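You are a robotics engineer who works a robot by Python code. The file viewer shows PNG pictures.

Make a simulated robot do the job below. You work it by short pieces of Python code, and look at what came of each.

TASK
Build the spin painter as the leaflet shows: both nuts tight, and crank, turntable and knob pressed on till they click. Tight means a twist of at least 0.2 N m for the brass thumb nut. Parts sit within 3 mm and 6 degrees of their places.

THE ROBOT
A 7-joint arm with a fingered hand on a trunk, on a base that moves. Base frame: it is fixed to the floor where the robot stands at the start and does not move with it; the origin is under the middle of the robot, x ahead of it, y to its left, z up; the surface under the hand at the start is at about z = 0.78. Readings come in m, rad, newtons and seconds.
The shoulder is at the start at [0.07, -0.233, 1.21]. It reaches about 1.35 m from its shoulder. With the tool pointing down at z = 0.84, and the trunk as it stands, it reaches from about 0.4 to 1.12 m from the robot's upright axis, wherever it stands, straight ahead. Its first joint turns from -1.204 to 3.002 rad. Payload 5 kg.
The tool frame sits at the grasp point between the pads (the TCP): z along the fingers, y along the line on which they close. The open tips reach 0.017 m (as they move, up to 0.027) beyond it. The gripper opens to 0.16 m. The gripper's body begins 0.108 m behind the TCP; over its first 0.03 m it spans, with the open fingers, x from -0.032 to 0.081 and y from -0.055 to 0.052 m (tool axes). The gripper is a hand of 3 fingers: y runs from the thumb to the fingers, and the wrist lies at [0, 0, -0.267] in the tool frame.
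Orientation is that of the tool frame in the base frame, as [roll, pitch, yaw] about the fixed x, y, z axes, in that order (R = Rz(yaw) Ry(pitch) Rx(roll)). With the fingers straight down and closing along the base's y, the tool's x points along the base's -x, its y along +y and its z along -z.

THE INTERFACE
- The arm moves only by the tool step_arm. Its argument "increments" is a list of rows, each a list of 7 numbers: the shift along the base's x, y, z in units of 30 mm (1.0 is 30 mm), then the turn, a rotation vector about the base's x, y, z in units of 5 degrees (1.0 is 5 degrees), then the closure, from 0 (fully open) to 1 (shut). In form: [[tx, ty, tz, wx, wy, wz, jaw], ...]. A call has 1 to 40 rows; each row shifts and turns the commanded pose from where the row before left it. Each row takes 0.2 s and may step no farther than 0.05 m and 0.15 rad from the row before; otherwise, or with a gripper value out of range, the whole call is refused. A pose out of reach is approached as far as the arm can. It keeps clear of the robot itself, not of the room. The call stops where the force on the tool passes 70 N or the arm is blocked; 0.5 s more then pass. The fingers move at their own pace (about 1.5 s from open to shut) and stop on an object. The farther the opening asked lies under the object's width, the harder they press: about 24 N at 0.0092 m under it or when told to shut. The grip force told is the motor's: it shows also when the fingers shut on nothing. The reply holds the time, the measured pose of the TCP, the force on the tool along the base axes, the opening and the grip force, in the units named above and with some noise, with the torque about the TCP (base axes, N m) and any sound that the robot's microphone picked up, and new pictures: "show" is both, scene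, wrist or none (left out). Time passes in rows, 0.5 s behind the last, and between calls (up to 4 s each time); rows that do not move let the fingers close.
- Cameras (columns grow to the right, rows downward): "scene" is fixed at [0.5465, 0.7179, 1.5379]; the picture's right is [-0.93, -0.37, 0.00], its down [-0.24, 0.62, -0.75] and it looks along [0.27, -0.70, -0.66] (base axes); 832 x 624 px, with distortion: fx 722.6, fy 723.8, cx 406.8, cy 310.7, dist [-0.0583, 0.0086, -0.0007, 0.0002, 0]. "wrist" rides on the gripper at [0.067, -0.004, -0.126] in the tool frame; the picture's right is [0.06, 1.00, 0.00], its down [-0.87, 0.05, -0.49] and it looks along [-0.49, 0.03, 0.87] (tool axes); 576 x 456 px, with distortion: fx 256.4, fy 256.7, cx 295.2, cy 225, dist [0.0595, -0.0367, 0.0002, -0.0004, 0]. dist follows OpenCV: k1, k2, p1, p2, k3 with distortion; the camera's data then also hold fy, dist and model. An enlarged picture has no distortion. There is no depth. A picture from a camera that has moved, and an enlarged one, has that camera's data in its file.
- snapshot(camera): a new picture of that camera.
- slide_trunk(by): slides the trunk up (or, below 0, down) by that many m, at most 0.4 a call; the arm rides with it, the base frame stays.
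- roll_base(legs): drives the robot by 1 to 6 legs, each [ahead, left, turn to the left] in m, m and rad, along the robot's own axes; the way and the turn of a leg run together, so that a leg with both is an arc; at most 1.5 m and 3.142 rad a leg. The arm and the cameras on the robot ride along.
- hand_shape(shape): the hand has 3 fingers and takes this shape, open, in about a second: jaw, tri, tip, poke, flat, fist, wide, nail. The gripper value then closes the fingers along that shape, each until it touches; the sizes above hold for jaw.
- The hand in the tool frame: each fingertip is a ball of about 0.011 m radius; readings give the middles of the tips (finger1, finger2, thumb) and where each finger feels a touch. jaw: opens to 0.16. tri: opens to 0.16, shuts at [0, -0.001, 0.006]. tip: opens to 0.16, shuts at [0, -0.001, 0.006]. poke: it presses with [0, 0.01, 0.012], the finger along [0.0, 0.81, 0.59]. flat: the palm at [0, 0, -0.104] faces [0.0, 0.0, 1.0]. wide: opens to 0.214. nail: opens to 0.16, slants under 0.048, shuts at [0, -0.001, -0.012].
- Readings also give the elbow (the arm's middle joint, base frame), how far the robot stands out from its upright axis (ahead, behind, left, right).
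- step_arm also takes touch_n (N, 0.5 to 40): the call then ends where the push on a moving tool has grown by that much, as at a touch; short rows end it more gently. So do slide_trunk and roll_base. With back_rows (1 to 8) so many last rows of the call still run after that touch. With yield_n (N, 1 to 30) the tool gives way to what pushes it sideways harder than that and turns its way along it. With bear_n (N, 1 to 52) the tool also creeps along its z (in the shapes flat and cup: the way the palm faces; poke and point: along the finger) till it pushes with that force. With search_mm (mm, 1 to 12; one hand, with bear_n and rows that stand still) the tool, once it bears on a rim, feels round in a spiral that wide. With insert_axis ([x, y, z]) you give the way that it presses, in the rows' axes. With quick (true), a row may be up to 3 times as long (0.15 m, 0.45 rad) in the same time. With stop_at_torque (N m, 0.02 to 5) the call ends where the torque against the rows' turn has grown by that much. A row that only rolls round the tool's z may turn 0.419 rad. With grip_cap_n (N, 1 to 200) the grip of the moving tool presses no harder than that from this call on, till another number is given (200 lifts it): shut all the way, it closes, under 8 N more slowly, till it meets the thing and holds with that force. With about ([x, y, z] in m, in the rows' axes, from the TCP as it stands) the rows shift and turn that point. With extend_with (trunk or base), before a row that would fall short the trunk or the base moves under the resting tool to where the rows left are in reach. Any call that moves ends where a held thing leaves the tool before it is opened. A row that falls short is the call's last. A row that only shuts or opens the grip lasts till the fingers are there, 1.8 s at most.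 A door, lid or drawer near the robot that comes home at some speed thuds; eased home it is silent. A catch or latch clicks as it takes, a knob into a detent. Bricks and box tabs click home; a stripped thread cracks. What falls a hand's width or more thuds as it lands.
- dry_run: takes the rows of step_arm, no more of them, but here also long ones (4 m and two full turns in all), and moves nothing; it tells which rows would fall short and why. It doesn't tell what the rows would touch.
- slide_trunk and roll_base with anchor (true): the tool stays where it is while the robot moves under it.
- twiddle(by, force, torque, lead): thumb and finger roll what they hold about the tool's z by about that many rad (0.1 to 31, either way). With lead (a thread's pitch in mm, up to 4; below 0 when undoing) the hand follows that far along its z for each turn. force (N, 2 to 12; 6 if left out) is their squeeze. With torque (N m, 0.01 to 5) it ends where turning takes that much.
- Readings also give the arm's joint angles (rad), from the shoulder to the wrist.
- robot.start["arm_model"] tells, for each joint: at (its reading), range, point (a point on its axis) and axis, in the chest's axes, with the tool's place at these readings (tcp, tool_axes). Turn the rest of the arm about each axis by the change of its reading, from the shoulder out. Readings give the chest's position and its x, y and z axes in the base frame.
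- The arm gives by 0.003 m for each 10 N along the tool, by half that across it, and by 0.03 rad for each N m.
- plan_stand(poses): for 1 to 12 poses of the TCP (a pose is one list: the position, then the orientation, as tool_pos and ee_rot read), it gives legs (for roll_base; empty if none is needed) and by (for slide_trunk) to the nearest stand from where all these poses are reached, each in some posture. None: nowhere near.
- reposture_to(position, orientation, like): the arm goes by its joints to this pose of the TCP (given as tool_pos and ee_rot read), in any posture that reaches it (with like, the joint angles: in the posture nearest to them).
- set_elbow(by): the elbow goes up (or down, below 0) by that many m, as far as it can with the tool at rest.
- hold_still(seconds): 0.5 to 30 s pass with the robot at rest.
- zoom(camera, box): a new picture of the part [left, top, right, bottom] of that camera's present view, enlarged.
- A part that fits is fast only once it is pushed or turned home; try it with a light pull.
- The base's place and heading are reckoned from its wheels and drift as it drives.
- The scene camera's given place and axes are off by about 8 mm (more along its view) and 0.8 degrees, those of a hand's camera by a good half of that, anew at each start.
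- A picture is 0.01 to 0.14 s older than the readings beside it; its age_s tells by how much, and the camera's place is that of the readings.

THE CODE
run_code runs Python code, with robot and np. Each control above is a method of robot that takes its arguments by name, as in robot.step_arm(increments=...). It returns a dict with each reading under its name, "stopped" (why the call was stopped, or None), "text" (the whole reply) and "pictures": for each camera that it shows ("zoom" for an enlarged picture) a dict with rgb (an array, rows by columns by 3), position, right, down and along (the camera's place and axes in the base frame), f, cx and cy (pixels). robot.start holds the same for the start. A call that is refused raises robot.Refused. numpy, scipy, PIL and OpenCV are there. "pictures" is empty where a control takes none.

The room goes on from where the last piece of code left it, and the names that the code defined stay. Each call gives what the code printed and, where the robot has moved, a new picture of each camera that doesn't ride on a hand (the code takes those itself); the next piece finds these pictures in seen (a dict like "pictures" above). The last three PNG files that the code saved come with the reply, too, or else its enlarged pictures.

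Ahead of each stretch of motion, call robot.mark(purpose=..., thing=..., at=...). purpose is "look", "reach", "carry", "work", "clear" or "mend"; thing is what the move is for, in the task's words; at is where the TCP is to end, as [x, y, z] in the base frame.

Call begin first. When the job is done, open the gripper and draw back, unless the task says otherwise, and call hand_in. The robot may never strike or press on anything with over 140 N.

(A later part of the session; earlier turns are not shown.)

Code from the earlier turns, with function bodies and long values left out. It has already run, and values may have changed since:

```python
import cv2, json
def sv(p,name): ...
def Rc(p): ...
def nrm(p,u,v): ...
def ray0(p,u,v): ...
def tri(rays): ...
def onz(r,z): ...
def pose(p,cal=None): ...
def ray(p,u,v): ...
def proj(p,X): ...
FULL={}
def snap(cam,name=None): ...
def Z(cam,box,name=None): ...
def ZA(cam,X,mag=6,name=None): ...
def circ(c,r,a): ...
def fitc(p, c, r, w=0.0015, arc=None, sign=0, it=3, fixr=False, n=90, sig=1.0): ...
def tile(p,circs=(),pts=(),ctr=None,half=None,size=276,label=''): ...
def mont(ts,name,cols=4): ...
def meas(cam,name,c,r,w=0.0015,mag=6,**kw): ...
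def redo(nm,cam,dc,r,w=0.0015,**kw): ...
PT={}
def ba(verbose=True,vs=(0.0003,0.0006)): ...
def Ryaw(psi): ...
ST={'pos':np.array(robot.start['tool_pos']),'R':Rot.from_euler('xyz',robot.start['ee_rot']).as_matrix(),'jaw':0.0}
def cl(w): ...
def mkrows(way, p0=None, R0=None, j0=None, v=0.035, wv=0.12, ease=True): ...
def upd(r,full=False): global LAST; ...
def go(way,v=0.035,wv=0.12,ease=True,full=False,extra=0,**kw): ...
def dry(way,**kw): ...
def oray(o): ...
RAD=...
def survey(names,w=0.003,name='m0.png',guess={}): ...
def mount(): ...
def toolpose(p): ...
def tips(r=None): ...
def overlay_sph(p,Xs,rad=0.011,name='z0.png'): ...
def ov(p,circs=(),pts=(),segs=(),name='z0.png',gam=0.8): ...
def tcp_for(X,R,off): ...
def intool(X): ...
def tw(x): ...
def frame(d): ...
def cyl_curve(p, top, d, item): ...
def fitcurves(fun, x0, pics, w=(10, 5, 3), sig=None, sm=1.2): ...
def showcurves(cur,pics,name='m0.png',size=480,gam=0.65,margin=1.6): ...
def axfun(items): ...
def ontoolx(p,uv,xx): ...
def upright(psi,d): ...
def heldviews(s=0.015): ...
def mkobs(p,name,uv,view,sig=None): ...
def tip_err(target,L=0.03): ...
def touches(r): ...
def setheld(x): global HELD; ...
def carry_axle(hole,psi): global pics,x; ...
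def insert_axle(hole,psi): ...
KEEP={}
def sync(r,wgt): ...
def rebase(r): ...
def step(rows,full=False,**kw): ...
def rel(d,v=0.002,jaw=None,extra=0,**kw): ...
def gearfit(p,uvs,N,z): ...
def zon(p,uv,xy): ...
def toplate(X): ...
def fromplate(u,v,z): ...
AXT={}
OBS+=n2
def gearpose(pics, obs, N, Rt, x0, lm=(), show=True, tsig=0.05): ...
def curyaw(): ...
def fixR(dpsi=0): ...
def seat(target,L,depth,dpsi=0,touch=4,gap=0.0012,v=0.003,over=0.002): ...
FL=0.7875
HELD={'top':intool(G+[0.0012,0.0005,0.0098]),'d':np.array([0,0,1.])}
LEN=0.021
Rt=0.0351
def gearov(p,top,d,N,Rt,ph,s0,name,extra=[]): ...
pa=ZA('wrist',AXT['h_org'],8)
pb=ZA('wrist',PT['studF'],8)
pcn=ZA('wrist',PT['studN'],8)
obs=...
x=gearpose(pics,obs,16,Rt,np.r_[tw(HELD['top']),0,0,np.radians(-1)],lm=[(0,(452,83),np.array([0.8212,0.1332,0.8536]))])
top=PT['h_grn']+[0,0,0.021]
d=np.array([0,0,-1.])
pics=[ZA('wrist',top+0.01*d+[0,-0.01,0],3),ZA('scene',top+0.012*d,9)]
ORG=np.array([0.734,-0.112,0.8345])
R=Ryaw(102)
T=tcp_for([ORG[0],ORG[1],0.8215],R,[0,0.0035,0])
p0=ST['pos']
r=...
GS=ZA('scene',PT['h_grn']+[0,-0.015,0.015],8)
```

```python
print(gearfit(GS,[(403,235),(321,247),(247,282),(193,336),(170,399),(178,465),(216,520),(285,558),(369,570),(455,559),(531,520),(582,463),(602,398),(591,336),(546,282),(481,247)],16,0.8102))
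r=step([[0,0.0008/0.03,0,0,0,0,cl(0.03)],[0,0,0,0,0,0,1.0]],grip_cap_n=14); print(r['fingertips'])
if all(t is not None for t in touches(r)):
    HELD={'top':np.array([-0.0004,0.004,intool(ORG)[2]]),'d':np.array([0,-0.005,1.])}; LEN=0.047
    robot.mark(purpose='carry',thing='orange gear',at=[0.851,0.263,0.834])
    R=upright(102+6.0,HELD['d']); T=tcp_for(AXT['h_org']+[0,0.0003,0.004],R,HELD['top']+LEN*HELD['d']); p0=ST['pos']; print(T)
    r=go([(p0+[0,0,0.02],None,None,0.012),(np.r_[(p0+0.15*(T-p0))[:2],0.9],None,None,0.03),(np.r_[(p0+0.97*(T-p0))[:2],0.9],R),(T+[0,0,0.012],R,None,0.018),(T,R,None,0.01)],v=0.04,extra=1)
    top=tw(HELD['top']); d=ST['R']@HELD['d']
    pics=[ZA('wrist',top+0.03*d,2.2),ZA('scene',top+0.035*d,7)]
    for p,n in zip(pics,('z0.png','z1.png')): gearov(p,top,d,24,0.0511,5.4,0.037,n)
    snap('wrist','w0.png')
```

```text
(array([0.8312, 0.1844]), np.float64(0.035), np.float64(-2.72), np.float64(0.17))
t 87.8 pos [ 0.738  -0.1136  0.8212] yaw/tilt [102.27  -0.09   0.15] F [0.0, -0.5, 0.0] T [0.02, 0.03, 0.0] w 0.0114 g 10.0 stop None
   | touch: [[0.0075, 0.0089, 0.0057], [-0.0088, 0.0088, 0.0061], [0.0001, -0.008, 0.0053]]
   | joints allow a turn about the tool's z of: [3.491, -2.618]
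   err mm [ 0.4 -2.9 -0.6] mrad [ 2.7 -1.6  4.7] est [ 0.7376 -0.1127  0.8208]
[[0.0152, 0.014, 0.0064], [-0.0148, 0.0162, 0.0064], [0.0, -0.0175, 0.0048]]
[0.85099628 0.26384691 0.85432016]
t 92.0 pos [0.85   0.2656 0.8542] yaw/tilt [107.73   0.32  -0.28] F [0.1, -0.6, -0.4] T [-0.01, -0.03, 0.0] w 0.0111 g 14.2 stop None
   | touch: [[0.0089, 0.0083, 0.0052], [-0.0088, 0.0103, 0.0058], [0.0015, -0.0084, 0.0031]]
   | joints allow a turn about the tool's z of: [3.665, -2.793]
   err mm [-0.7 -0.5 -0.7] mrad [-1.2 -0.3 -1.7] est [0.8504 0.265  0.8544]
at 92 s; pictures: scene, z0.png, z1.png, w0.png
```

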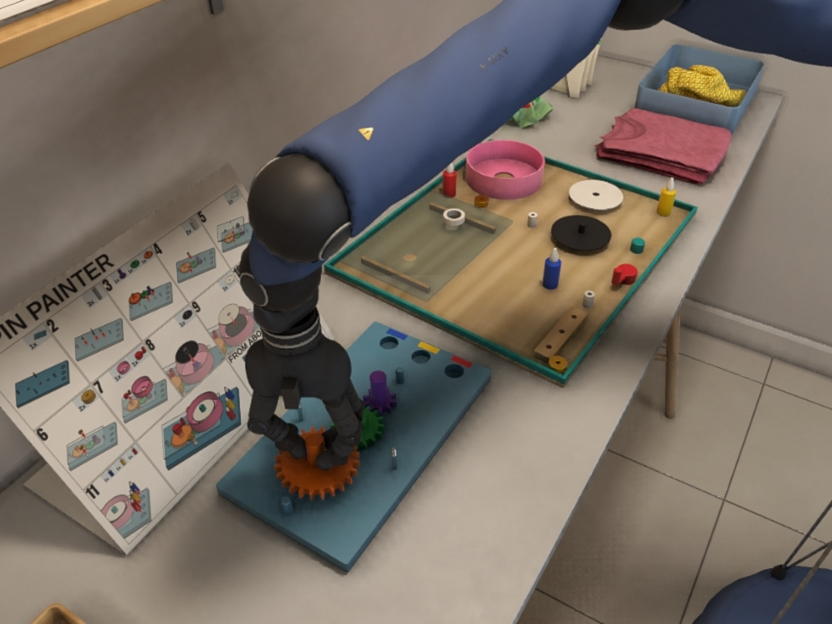

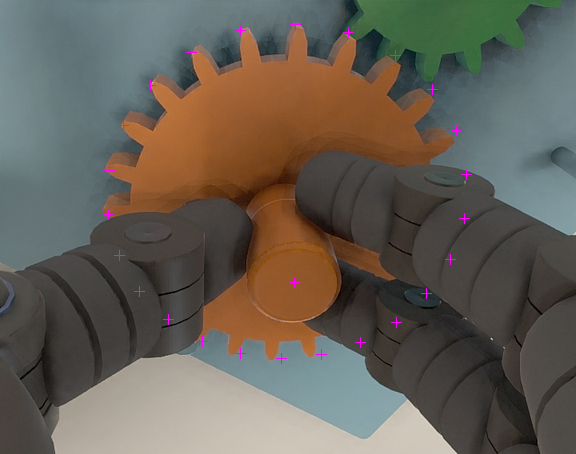

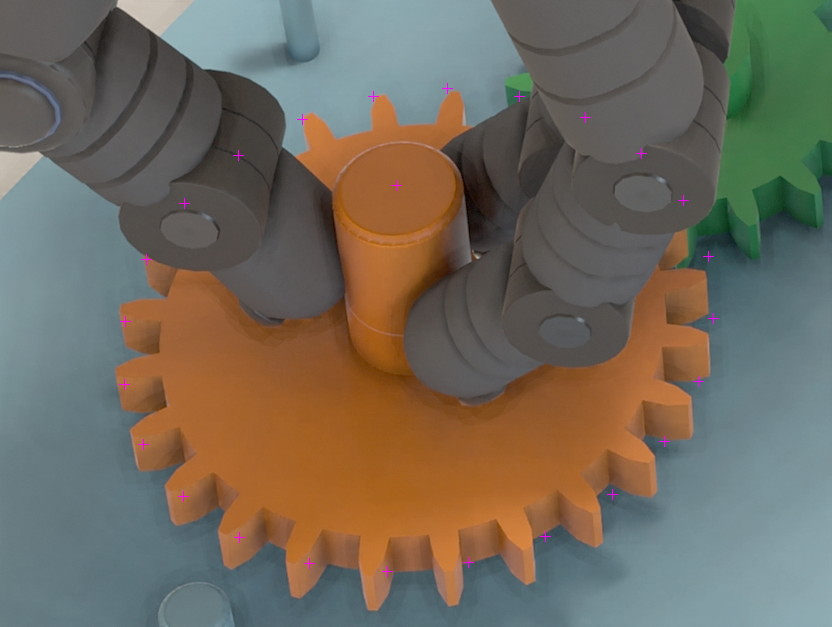

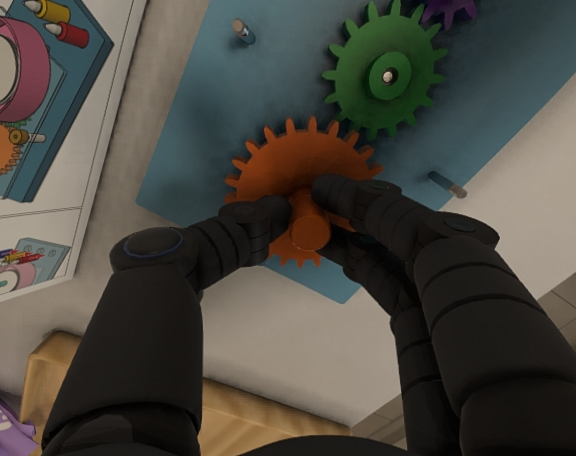

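```python
RAD.update({'studF':(0.002,0),'studN':(0.002,0)})
n2=survey(['studF','studN'],w=0.0012)
for o in n2: print(o['name'],(o['c']-PT[o['name']]).round(4),o['r'],o['e'])
LM=[(0,proj(pics[0],o['c']),PT[o['name']]) for o in n2]
Rt=0.0511
obs=[(1,(399,189),0,0),(0,(294,284),0,0)]+[(1,uv,0.037,Rt) for uv in[(311,114),(381,96),(456,93),(121,307),(117,367),(131,430),(167,488),(221,536),(290,566),(369,577),(450,571),(528,546),(597,508),(654,456),(692,396),(709,333),(706,272)]]+[(1,uv,0.047,Rt) for uv in[(128,349),(125,409),(139,469),(176,525),(229,568),(297,597),(374,610),(454,604),(531,582),(599,545),(655,495),(692,436),(709,375)]]+[(0,uv,0.037,Rt) for uv in[(105,168),(122,125),(153,88),(196,59),(246,37),(298,33),(349,43),(397,67),(433,100),(454,140),(232,353),(273,359),(313,356)]]
x=gearpose(pics,obs,24,Rt,np.r_[top,0,0,np.radians(3)],lm=LM)
setheld(x); print(tip_err(AXT['h_org'],LEN))
```

```text
studF [0.0003 0.0004 0.    ] 0.0022833291701735295 8.620088763485433e-05
studN [-0.0004  0.0008  0.    ] 0.0019776074711442206 1.8284402580119987e-05
top [0.8459 0.2651 0.8684] tilt [0.0252 0.0043] phase 2.92 woff [ 0.  -0.5  0.5] dR -0.04 sd [0.2 0.3 0.4 3.4 3.7 1.4] rms 1.4
held [-0.0015  0.0043 -0.014 ] [ 0.002 -0.031  1.   ]
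[-0.00004013  0.00263545  0.00435805]
at 92 s; pictures: m0.png
```

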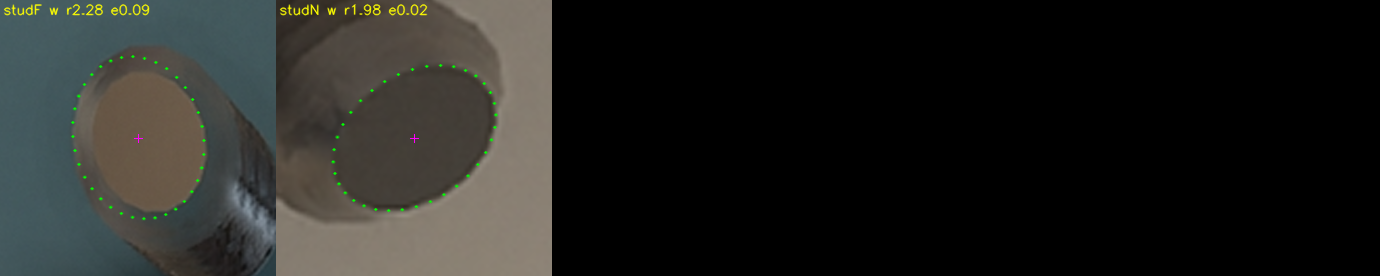

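```python
OBS.append(n2[1])
TG=AXT['h_org']+[0,0.0003,0]
R=fixR(2.4); T=tcp_for(TG+[0,0,0.0015],R,HELD['top']+LEN*HELD['d'])
r=go([(T,R)],v=0.002,wv=0.025,extra=1)
top=TG+[0,0,0.0015+LEN]; d=np.array([0,0,-1.])
pics=[ZA('wrist',top+0.03*d,2.2),ZA('scene',top+0.035*d,7)]
for p,n in zip(pics,('z0.png','z1.png')): gearov(p,top,d,24,0.0511,5.3,0.037,n)
RAD['studF']=(0.002,-1)
n2=survey(['studF','studN'],w=0.0008)
for o in n2: print(o['name'],(o['c']-PT[o['name']]).round(4),o['r'],o['e'])
```

```text
t 92.8 pos [0.8508 0.2623 0.851 ] yaw/tilt [110.1    1.52  -0.67] F [-0.5, 0.1, -1.2] T [0.03, -0.01, 0.01] w 0.0111 g 14.0 stop None
   | touch: [[0.0091, 0.0086, 0.0056], [-0.0096, 0.0098, 0.0064], [0.0012, -0.008, 0.0041]]
   | joints allow a turn about the tool's z of: [3.665, -2.793]
   err mm [-0.6 -1.7 -0.9] mrad [-2.3 -4.2 -2.4] est [0.8512 0.2628 0.8513]
studF [-0.0002  0.0001  0.    ] 0.001986928379138653 1.1062575300008204e-05
studN [-0.0006  0.0004  0.    ] 0.001978671600631098 1.8907386540985933e-05
at 93 s; pictures: scene, z0.png, z1.png, m0.png
```

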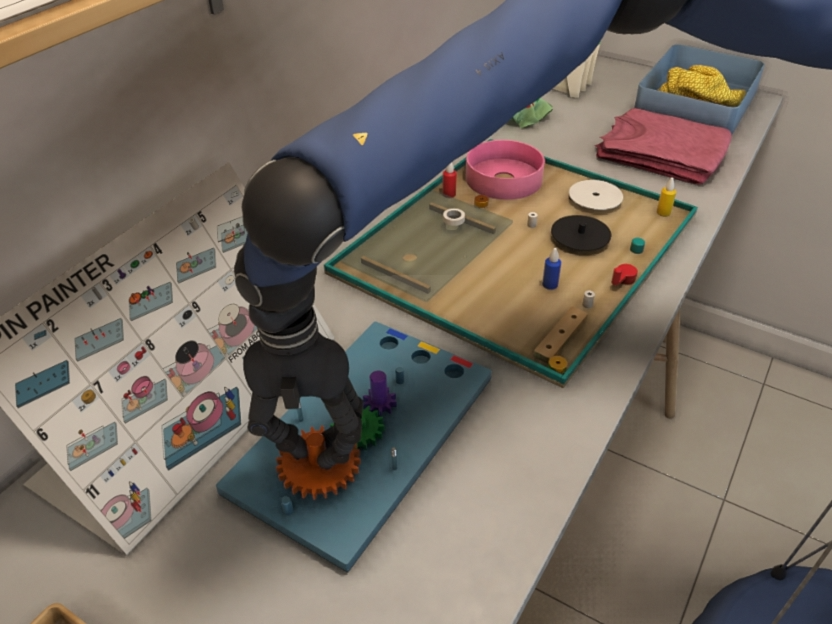

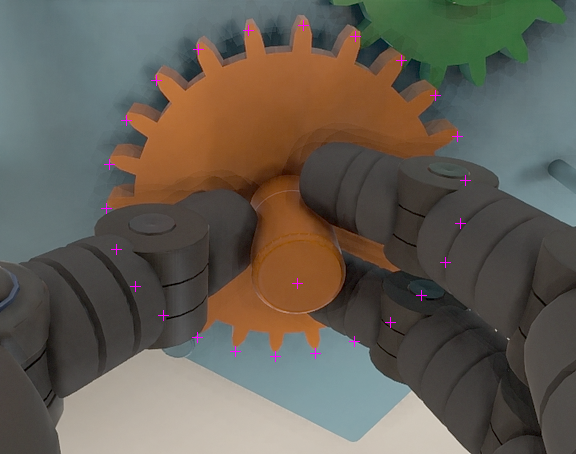

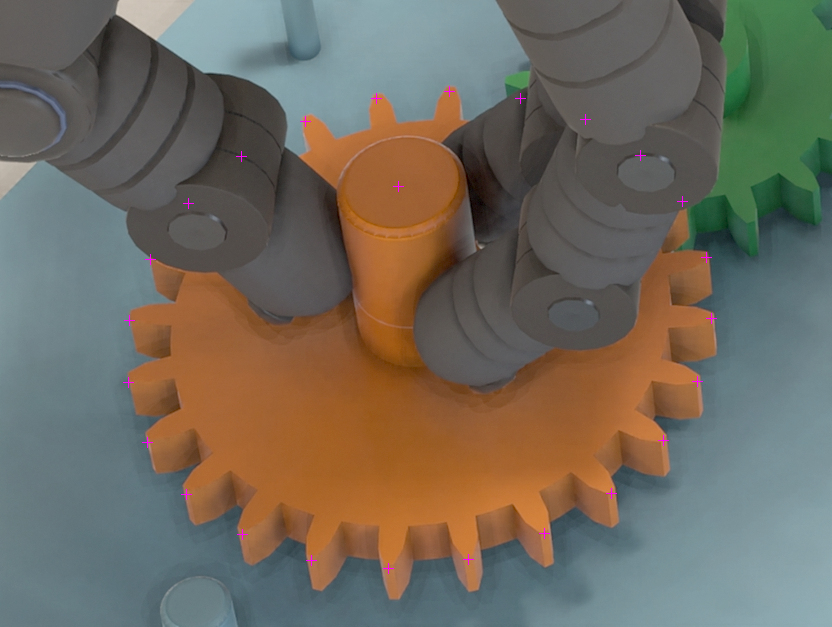

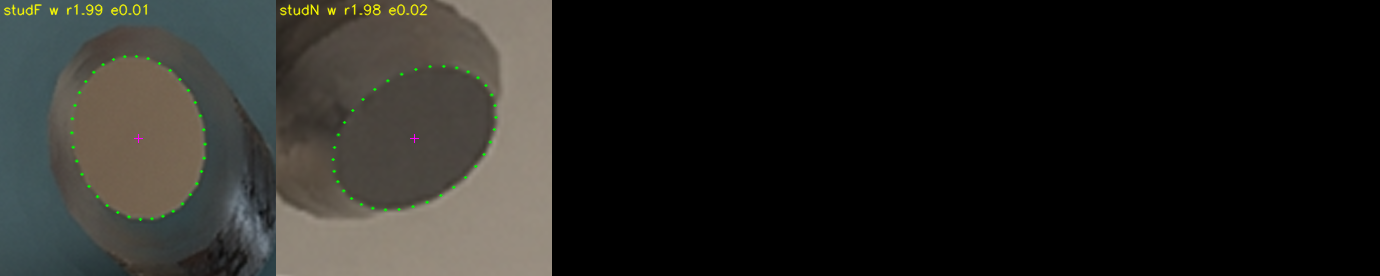

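```python
OBS+=n2
p0=ST['pos']+[0.0002,0.0009,0]
r=go([(p0-[0,0,0.0005],None,None,0.0015),(p0-[0,0,0.005],None,None,0.0015),(p0-[0,0,0.0205],None,None,0.003)],ease=False,touch_n=4)
print(tip_err(TG,LEN))
top=PT['h_org']+[0,0,LEN]
gearov(ZA('scene',top+0.035*d,7),top,d,24,0.0511,5.3,0.037,'z1.png')
```

```text
t 95.4 pos [0.85   0.262  0.8326] yaw/tilt [110.01   1.55  -0.57] F [-1.4, 0.7, 0.0] T [0.0, 0.01, 0.02] w 0.0111 g 14.3 stop stopped in row 9: the force on the tool changed by as much as was asked; the commanded pose now lies on the row's line, as far along as the tool got
   | touch: [[0.009, 0.0092, 0.0061], [-0.0094, 0.0099, 0.006], [0.0011, -0.0085, 0.0043]]
   | joints allow a turn about the tool's z of: [3.84, -2.793]
   | stopped in row 9: the force on the tool changed by as much as was asked; the commanded pose now lies on the row's line, as far along as the tool got
[-0.00080093 -0.00051929 -0.01720906]
at 95 s; pictures: scene, z1.png
```

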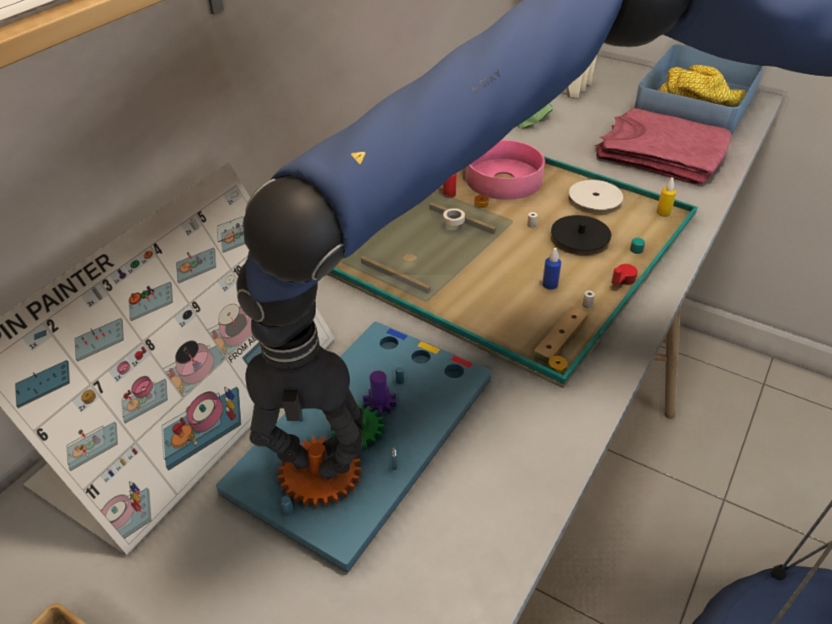

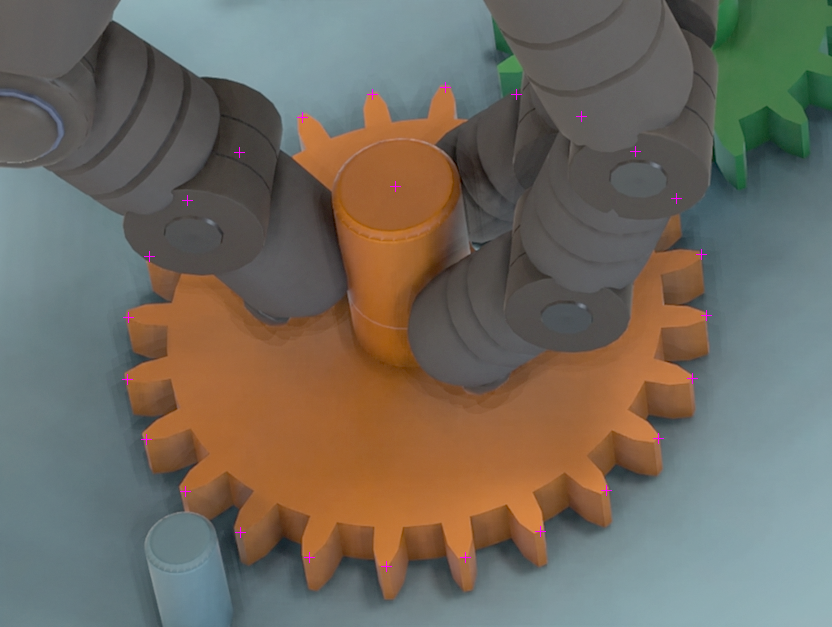

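```python
ba(False,vs=(0.0006,0.001)); print({k:PT[k].round(4) for k in ('studF','studN','sp1','sp2','nut1','nut2','ring','h_pur','h_grn','h_org')})
PCR=Z('scene',[590,232,660,302],'z0.png'); PTT=Z('scene',[545,172,635,262],'z1.png')
mont([cv2.resize(KEEP['tt_w']['rgb'],(576,454)),KEEP['ttpin_w']['rgb']],'m0.png',2)
```

```text
{'studF': array([0.9088, 0.1943, 0.8379]), 'studN': array([0.7637, 0.2235, 0.8379]), 'sp1': array([ 0.5964, -0.1774,  0.8106]), 'sp2': array([ 0.7305, -0.361 ,  0.8106]), 'nut1': array([ 0.6122, -0.0237,  0.8023]), 'nut2': array([ 0.8346, -0.3932,  0.8023]), 'ring': array([ 0.861 , -0.3081,  0.8156]), 'h_pur': array([0.821 , 0.1335, 0.8002]), 'h_grn': array([0.8313, 0.1844, 0.8002]), 'h_org': array([0.8471, 0.2629, 0.8002])}
at 95 s; pictures: z0.png, z1.png, m0.png
```

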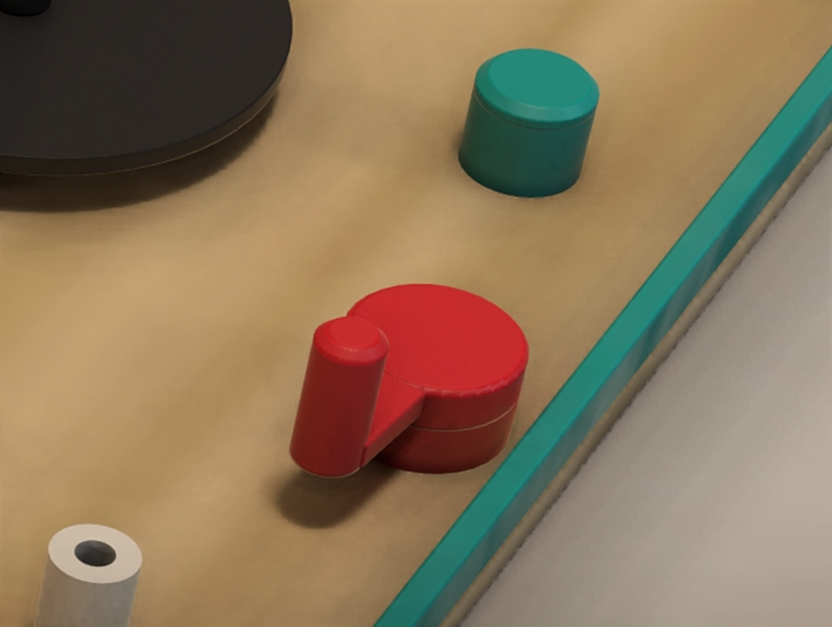

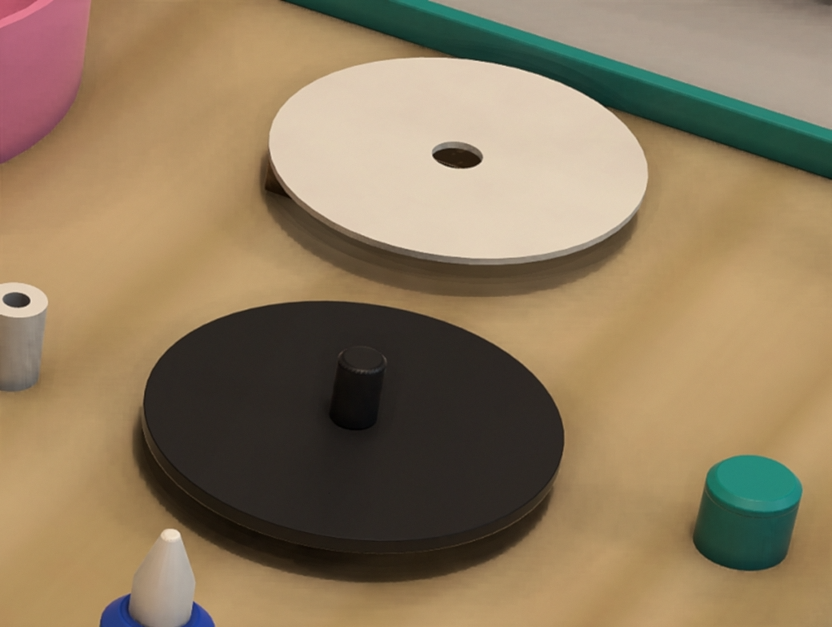

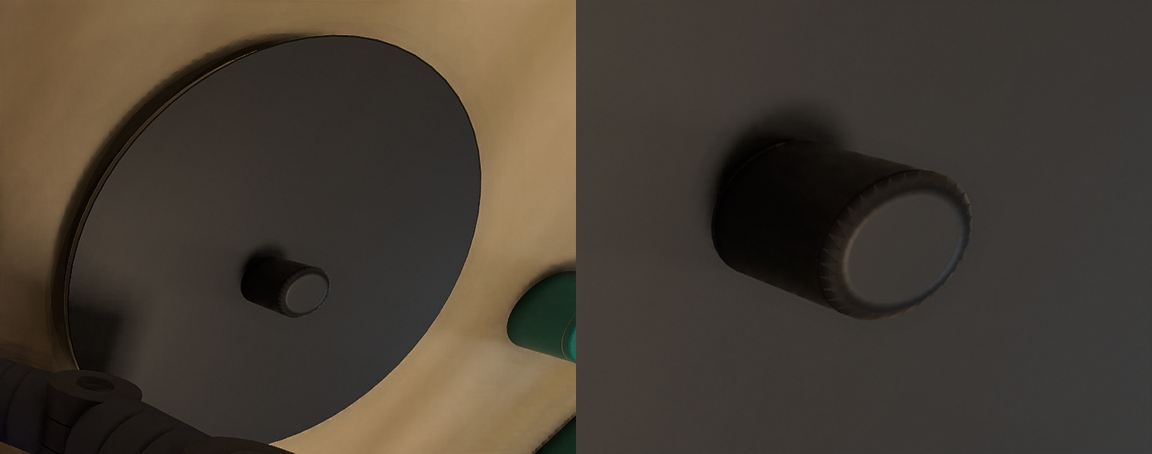

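```python
X,e=tri([ray(PTT,362,358),ray(KEEP['ttpin_w'],330,247)]); print('pin top',X,e); TTP=X
print('disc top',zon(PTT,(354,417),X))
ts=[]
c,r_,e,_=fitc(PTT,[X[0],X[1],zon(PTT,(354,417),X)[0]],0.051,0.003,arc=[(170,400)]); print('tt',c,r_,e); ts.append(tile(PTT,[(c,r_)],[c],size=450)); TTC=c
c,r_,e,_=fitc(PCR,onz(ray(PCR,519,162),FL),0.0115,0.002,arc=[(20,170)]); print('knob base',c,r_,e); KNOB=c; print(zon(PCR,(537,79),c))
cs=[(c,r_)]
c,r_,e,_=fitc(PCR,onz(ray(PCR,430,422),FL),0.015,0.002,arc=[(60,140)],fixr=True); print('crank base',c,r_,e); cs.append((c,r_)); print(zon(PCR,(438,337),c))
for z in (0.805,0.807,0.809):
    c,r_,e,_=fitc(PCR,onz(ray(PCR,438,338),z),0.016,0.002,arc=[(110,350)]); print('crank top',c,r_,e)
cs.append((c,r_))
for z in (0.825,0.83,0.835): print('handle',onz(ray(PCR,351,334),z),zon(PCR,(327,452),onz(ray(PCR,351,334),z)))
ts.append(tile(PCR,cs,[],size=450)); mont(ts,'m0.png',2)
```

```text
pin top [ 0.64099119 -0.35157181  0.81909213] [np.float64(0.0001471239184149184), np.float64(0.00014712391841474682)]
disc top (np.float64(0.8011), np.float64(0.0004))
tt [ 0.64105437 -0.35160274  0.8011    ] 0.05205507275866686 5.619608527623193e-05
knob base [ 0.54274548 -0.3495262   0.7875    ] 0.01138723969541891 3.4280095161116214e-05
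(np.float64(0.807), np.float64(0.0003))
crank base [ 0.54939139 -0.26281342  0.7875    ] 0.015 8.716386665039589e-05
(np.float64(0.8073), np.float64(0.0))
crank top [ 0.54968273 -0.26517291  0.805     ] 0.016375112542959817 9.428116363577148e-05
crank top [ 0.54966203 -0.26248725  0.807     ] 0.016331455593935815 9.709782542033016e-05
crank top [ 0.54965093 -0.25980635  0.809     ] 0.01628539024626286 9.677611588273724e-05
handle [ 0.56371793 -0.23478511  0.825     ] (np.float64(0.7981), np.float64(0.0004))
handle [ 0.56357344 -0.22810209  0.83      ] (np.float64(0.8033), np.float64(0.0004))
handle [ 0.56342895 -0.22141907  0.835     ] (np.float64(0.8085), np.float64(0.0004))
at 95 s; pictures: m0.png
```

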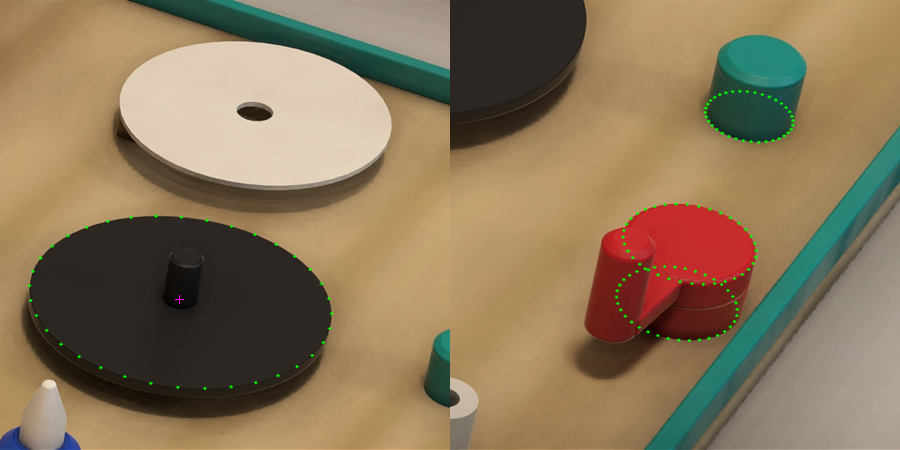

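```python
robot.mark(purpose='clear',thing='orange gear',at=(ST['pos']+[0,0,0.05]).tolist())
r=step([[0,0,0.0003/0.03,0,0,0,cl(0.026)],[0,0,0,0,0,0,cl(0.026)]])
S=PT['sp1']; R=Ryaw(100); T=tcp_for([S[0],S[1],0.8105],R,[0,0.004,0])
robot.mark(purpose='reach',thing='first spacer',at=T.tolist())
p0=ST['pos']
r=go([(p0+[0,0,0.045],None,None,0.02),(np.r_[(p0+0.12*(T-p0))[:2],0.895],None),(np.r_[(p0+0.96*(T-p0))[:2],0.892],R),(T+[0,0,0.05],R,None,0.025),(T+[0,0,0.021],R,None,0.018)],v=0.042,extra=1)
o,t=meas('wrist','sp1',S,0.00357,w=0.002,sign=1); print('seen - map',(o['c']-S).round(4))
def seen_tool(X):
    tp,tR=toolpose(FULL['wrist']); return tR.T@(X-tp)
print(seen_tool(o['c']).round(4),r['fingertips'])
ov(FULL['wrist'],[(o['c'],0.008)],name='w0.png',gam=0.8)
KEEP['sp1view']=FULL['wrist']; KEEP['crank_w']=ZA('wrist',[0.555,-0.25,0.81],4,'z0.png')
top=PT['h_org']+[0,0,0.047]; gearov(ZA('scene',PT['h_grn']+[0,0.02,0.01],4.5),top,np.array([0,0,-1.]),24,0.0511,5.3,0.037,'z1.png')
```

```text
t 96.7 pos [0.8501 0.2624 0.833 ] yaw/tilt [110.02   1.53  -0.56] F [-0.5, 0.4, 0.3] T [0.01, -0.03, -0.02] w 0.0263 g 0.0 stop None
   | joints allow a turn about the tool's z of: [3.84, -2.793]
   err mm [0.1 0.3 0.1] mrad [ 0.1 -0.5  0.2] est [0.8504 0.2625 0.833 ]
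t 101.4 pos [ 0.6009 -0.1752  0.8333] yaw/tilt [100.3    0.17  -0.12] F [0.3, -0.3, -0.4] T [0.02, 0.02, -0.02] w 0.0263 g 0.1 stop None
   | joints allow a turn about the tool's z of: [3.316, -2.793]
   err mm [1.  1.8 1.8] mrad [-2.   2.9  5.4] est [ 0.6009 -0.1755  0.8326]
seen - map [ 0.     -0.0006  0.    ]
[0.0019 0.0049 0.0228] [[0.0154, 0.024, 0.0064], [-0.0155, 0.0242, 0.0065], [-0.0011, -0.0246, 0.0046]]
at 101 s; pictures: scene, w0.png, z0.png, z1.png
```

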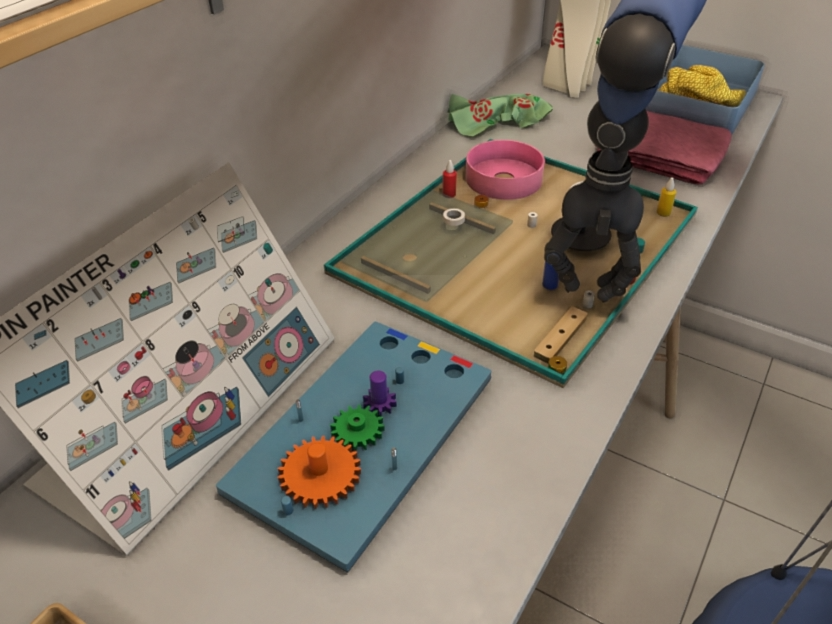

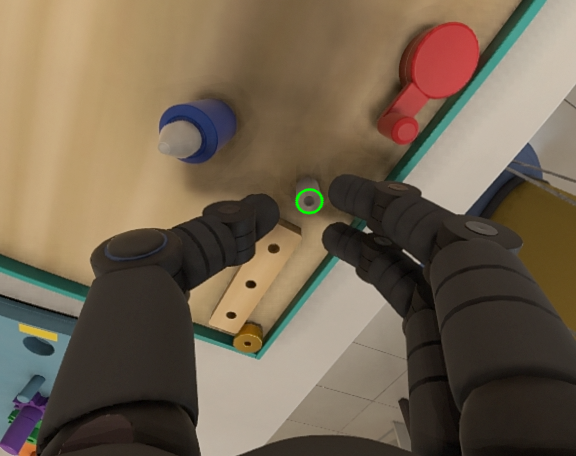

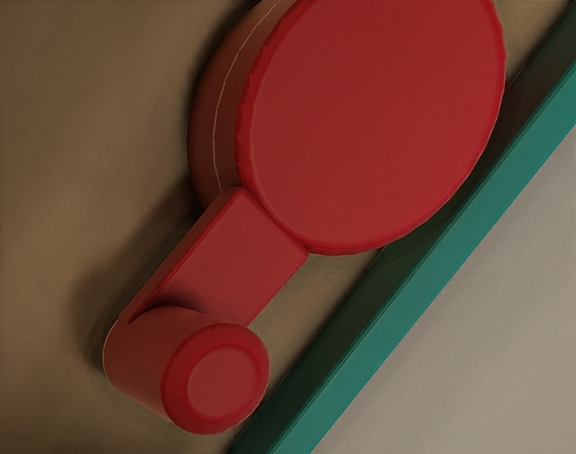

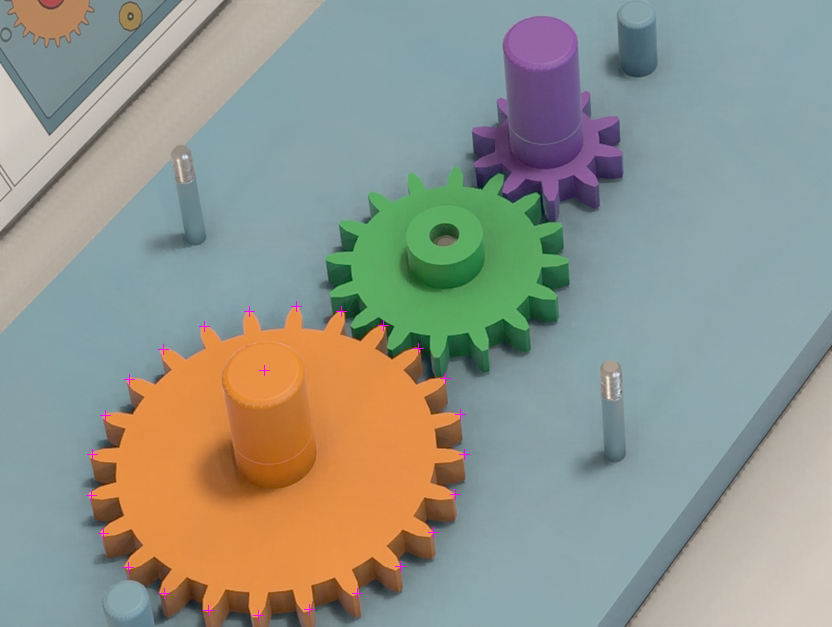

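```python
KEEP['crank_w2']=Z('wrist',[365,5,505,155]); KEEP['nut1_w2']=ZA('wrist',PT['nut1'],6); KEEP['wall_w']=Z('wrist',[200,280,320,375])
X,e=tri([ray(PCR,351,334),ray(KEEP['crank_w'],222,382)]); print('handle top',X,e); HANDLE=X
c,r_,e,_=fitc(KEEP['crank_w2'],[0.5496,-0.2635,0.8065],0.016,0.002); print(c,r_,e)
st=seen_tool(o['c']); dxy=ST['R']@np.array([st[0]-0,st[1]-0.004,0])
T=ST['pos']+0.8*dxy; T[2]=0.8105
r=go([(np.r_[T[:2],0.822],R),(T,R,None,0.005)],v=0.008,extra=1)
o,t=meas('wrist','sp1',S,0.00357,w=0.002,sign=1); print(seen_tool(o['c']).round(4))
ov(ZA('wrist',S,4),[(o['c'],0.008)],name='z0.png',gam=0.7)
mont([KEEP['wall_w']['rgb'],KEEP['nut1_w2']['rgb']],'m0.png',2)
```

```text
handle top [ 0.5632934  -0.23133377  0.82781694] [np.float64(0.0003950156316767392), np.float64(0.00039501563167669183)]
[ 0.54981809 -0.26457687  0.8065    ] 0.01631430181461141 7.835062583641181e-05
t 102.7 pos [ 0.6017 -0.1773  0.8109] yaw/tilt [99.92 -0.11  0.08] F [-0.4, 0.3, -0.1] T [0.0, 0.06, -0.03] w 0.0263 g 0.0 stop None
   | joints allow a turn about the tool's z of: [3.316, -2.793]
   err mm [1.7 1.1 1. ] mrad [ 0.  -0.1  2.2] est [ 0.6008 -0.1772  0.8105]
[-0.0007  0.005   0.0003]
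at 103 s; pictures: scene, z0.png, m0.png
```

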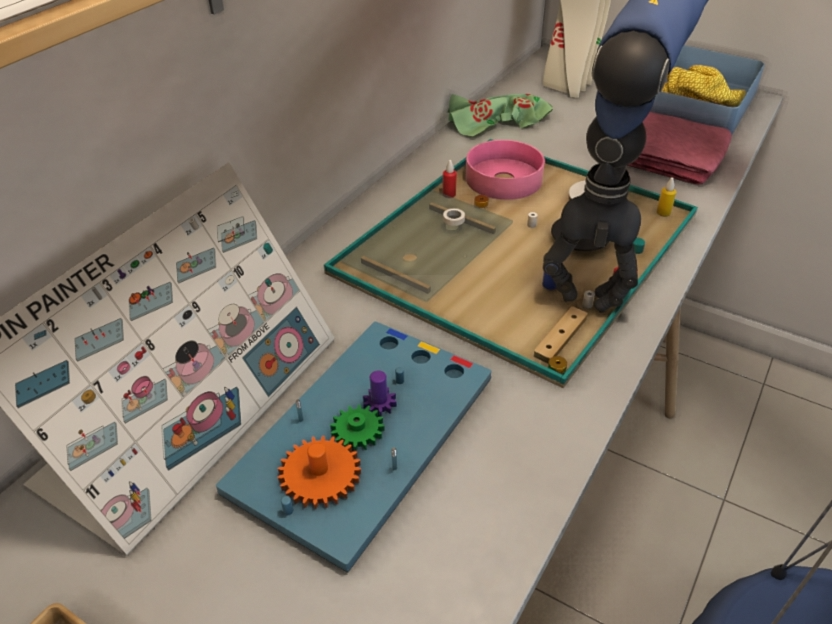

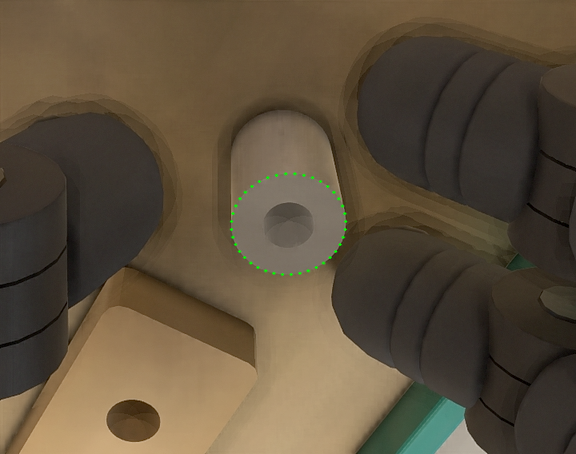

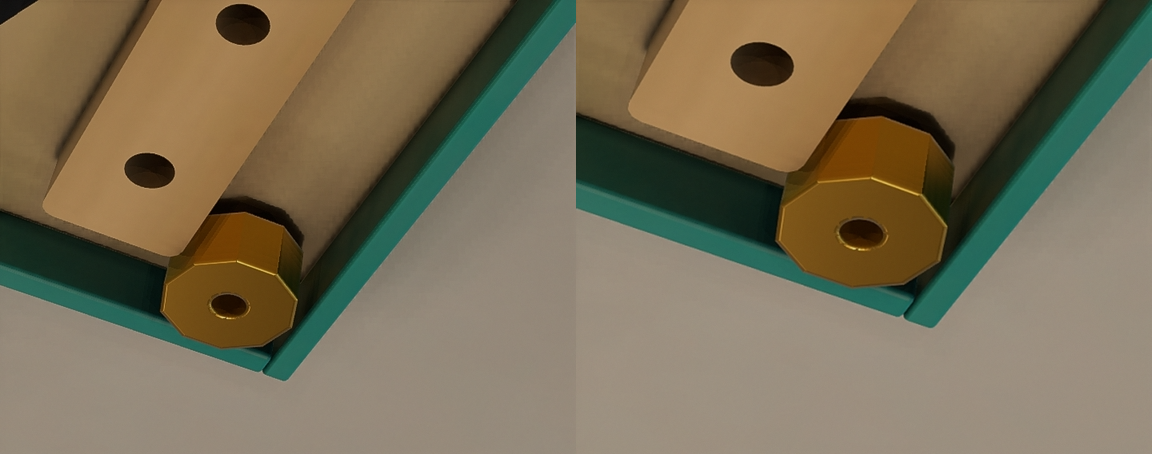

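```python
r=step([[-0.0006/0.03,0.0003/0.03,0,0,0,0,cl(0.022)],[0,0,0,0,0,0,1.0],[0,0,0,0,0,0,1.0]],grip_cap_n=8); print(r['fingertips'])
ov(ZA('wrist',S,4),[(o['c'],0.008)],name='z0.png',gam=0.7); ov(ZA('scene',S,12),[(S,0.008),([S[0],S[1],FL],0.008)],name='z1.png',gam=0.7);
```

```text
t 104.9 pos [ 0.6004 -0.1764  0.8101] yaw/tilt [99.93 -0.28  0.26] F [1.2, 0.4, 0.7] T [0.01, -0.01, -0.03] w 0.0028 g 6.0 stop None
   | mean force: [-0.11, -0.62, 0.33]
   | touch: [[0.0076, 0.0079, 0.0063], [-0.0059, 0.0067, 0.0054], [0.0012, -0.0026, 0.0044]]
   | joints allow a turn about the tool's z of: [3.316, -2.793]
   err mm [1.  1.5 0.8] mrad [ 3.2 -3.1  2.3] est [ 0.6003 -0.1768  0.8104]
[[0.0152, 0.013, 0.0063], [-0.0146, 0.0084, 0.0059], [0.0005, -0.0125, 0.0042]]
at 105 s; pictures: scene, z0.png, z1.png
```

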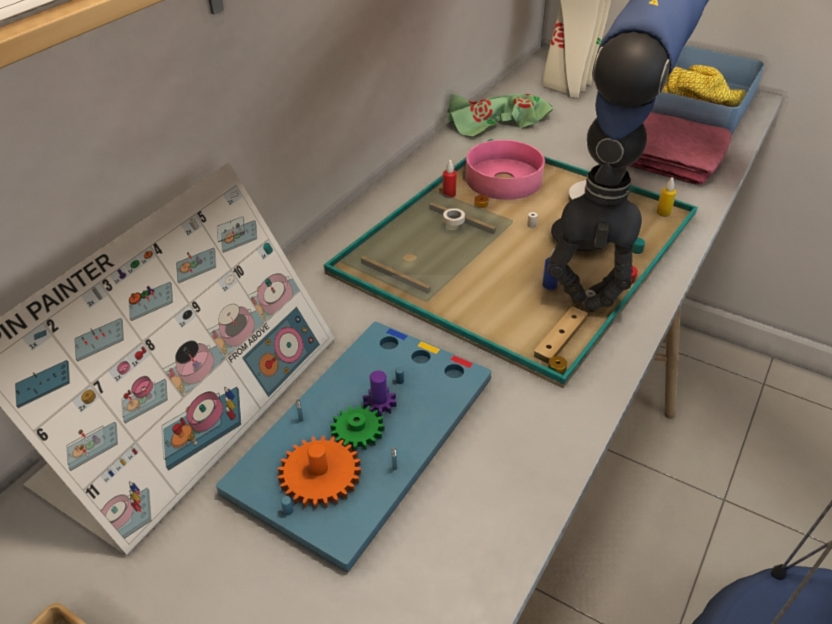

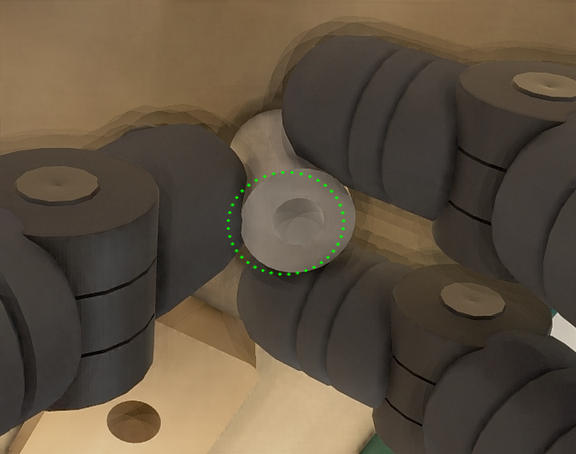

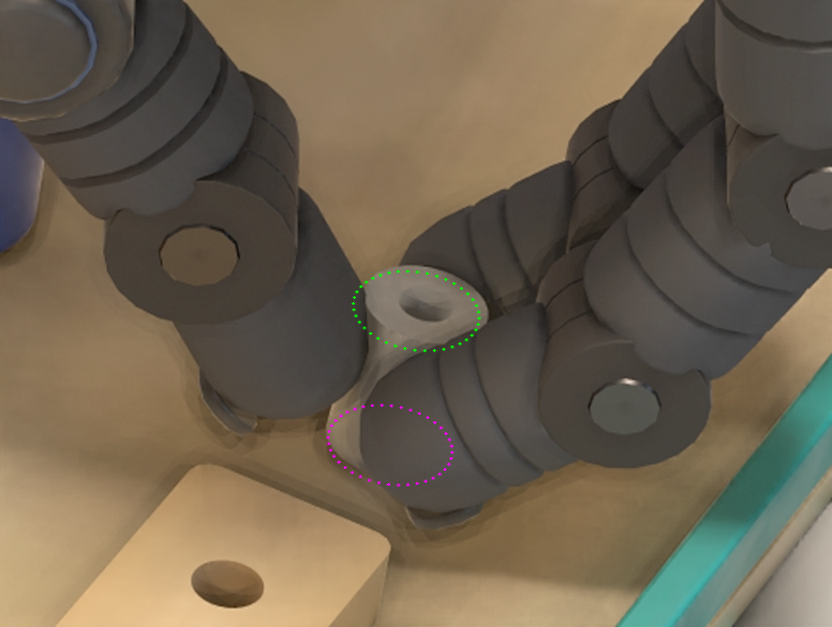

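```python
HELD={'top':np.array([0.0003,0.006,-0.0003]),'d':np.array([-0.02,-0.07,1.])/np.linalg.norm([-0.02,-0.07,1.])}; LEN=0.0231
robot.mark(purpose='carry',thing='first spacer',at=[0.914,0.197,0.823])
def carry(target,psi,L,zsafe=0.895,gap=0.004,lift=0.02,v=0.04,f0=0.08,f1=0.96):
    R=upright(psi,HELD['d']); T=tcp_for(np.array(target)+[0,0,gap],R,HELD['top']+L*HELD['d']); p0=ST['pos']
    return go([(p0+[0,0,lift],None,None,0.012),(np.r_[(p0+f0*(T-p0))[:2],zsafe],None,None,0.028),(np.r_[(p0+f1*(T-p0))[:2],zsafe],R),(T+[0,0,0.012],R,None,0.018),(T,R,None,0.01)],v=v,extra=1)
r=carry(PT['studF'],120,LEN,zsafe=0.905,f0=0.02); print(r['fingertips'])
top=tw(HELD['top']); d=ST['R']@HELD['d']
pics=[ZA('wrist',top+0.01*d,6),ZA('scene',top+0.018*d,14)]
for p,n in zip(pics,('z0.png','z1.png')): ov(p,[(top,0.008),(top+LEN*d,0.008),(PT['studF'],0.002)],name=n,gam=0.65)
snap('wrist','w0.png');
```

```text
t 110.1 pos [0.9154 0.1976 0.8648] yaw/tilt [120.     2.86  -2.98] F [0.0, 0.3, -0.6] T [0.02, -0.01, -0.03] w 0.0015 g 5.1 stop None
   | touch: [[0.0077, 0.0087, 0.0065], [-0.0063, 0.0069, 0.006], [0.0025, -0.0023, 0.0048]]
   | joints allow a turn about the tool's z of: [4.189, -2.269]
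   err mm [2.8 1.1 1.4] mrad [ 0.7 -0.4  1.5] est [0.9151 0.1975 0.8646]
[[0.0152, 0.013, 0.0063], [-0.0153, 0.0084, 0.0057], [-0.0004, -0.0117, 0.0052]]
at 110 s; pictures: scene, z0.png, z1.png, w0.png
```

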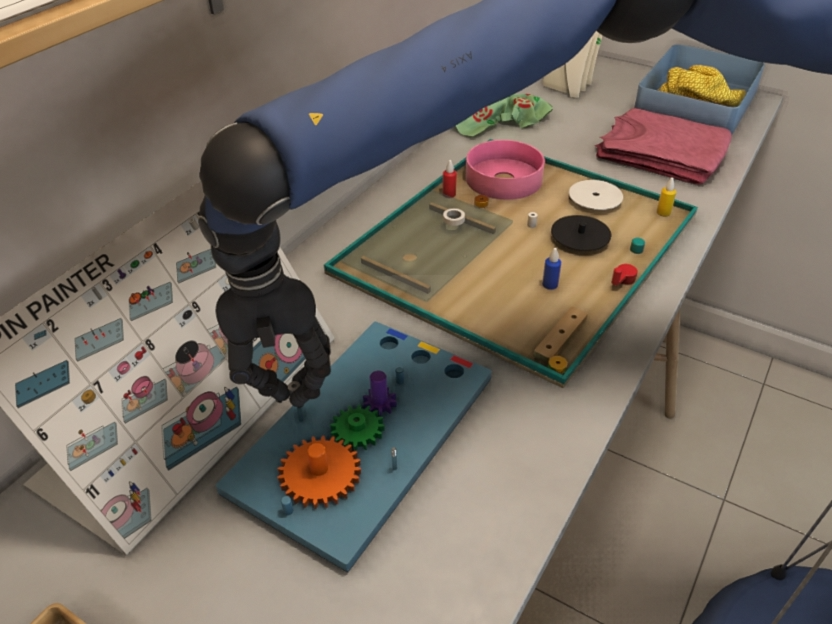

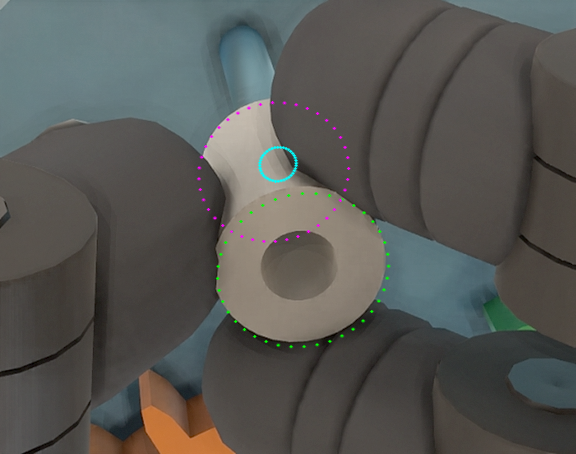

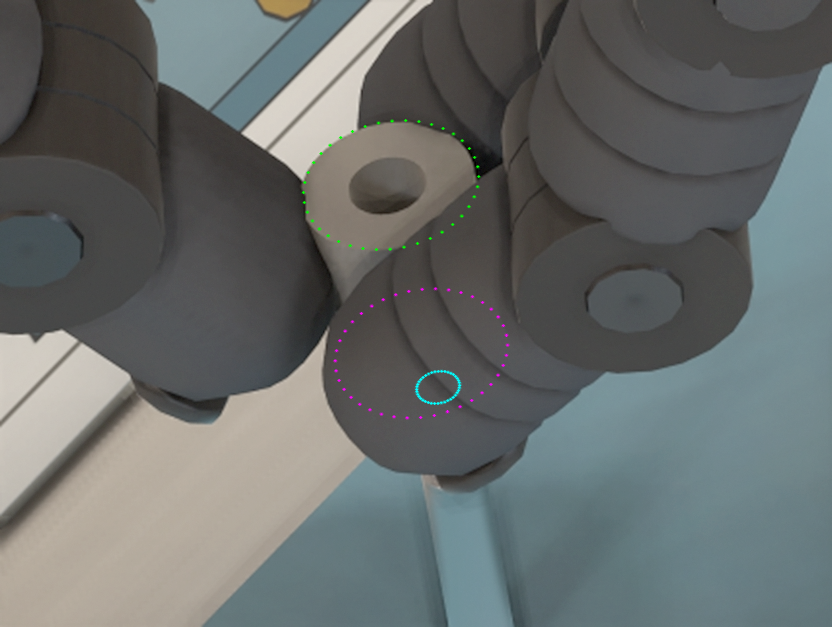

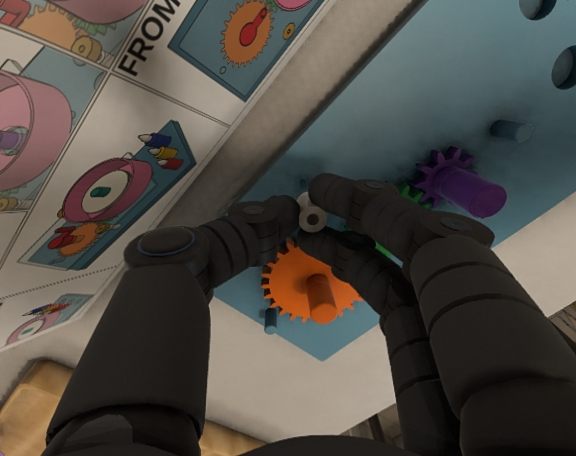

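```python
def jointfit(pics,items,fixed,top0,d0=(0,0),w=(10,6,4,3),wsig=0.0008,size=550,tsig=0.08):
    # items: curves of the held cylinder; fixed: (pic, top point, item) of upright fixed things
    def f(x):
        d=np.array([x[3],x[4],-1.]); off=lambda i:(x[5:8] if pics[i]['cam']=='wrist' else 0)
        return [(i,cyl_curve(pics[i],x[:3]-off(i),d,it)) for i,it in items]+[(i,cyl_curve(pics[i],np.array(X)-off(i),np.array([0,0,-1.]),it)) for i,X,it in fixed]
    x,sd,e=fitcurves(f,[*top0,*d0,0,0,0],pics,w=w,sig=np.array([.01,.01,.01,tsig,tsig,wsig/3,wsig/3,wsig/3]))
    print('top',x[:3].round(4),'tilt',x[3:5].round(4),'woff',(x[5:8]*1e3).round(1),'sd',(sd*1e3).round(1),'e',round(e,3)); showcurves(f(x),pics,size=size,margin=1.3); return x
SH=PT['studF'][2]-0.7993
items=[(0,('rim',0,0.00355,0,360)),(0,('rim',0,0.008,-150,170)),(0,('rim',LEN,0.008,-165,-100)),(1,('rim',0,0.00355,0,360)),(1,('rim',0,0.008,-230,-10)),(1,('side',-1,0.002,0.008,0.008))]
fixed=[(0,PT['studF'],('rim',SH,0.003,-170,-20)),(0,PT['studF'],('side',-1,SH-0.014,SH-0.001,0.003))]
x=jointfit(pics,items,fixed,top); setheld(x); print(tip_err(PT['studF'],LEN))
```

```text
top [0.9108 0.1937 0.8643] tilt [-0.0306 -0.0066] woff [-0.1 -0.  -1.4] sd [0.  0.  0.1 2.4 4.1 0.1 0.1 0.3] e 0.03
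held [0.0011 0.0055 0.0006] [-0.03  -0.04   0.999]
[ 0.00125633 -0.00074859  0.00330433]
at 110 s; pictures: m0.png
```

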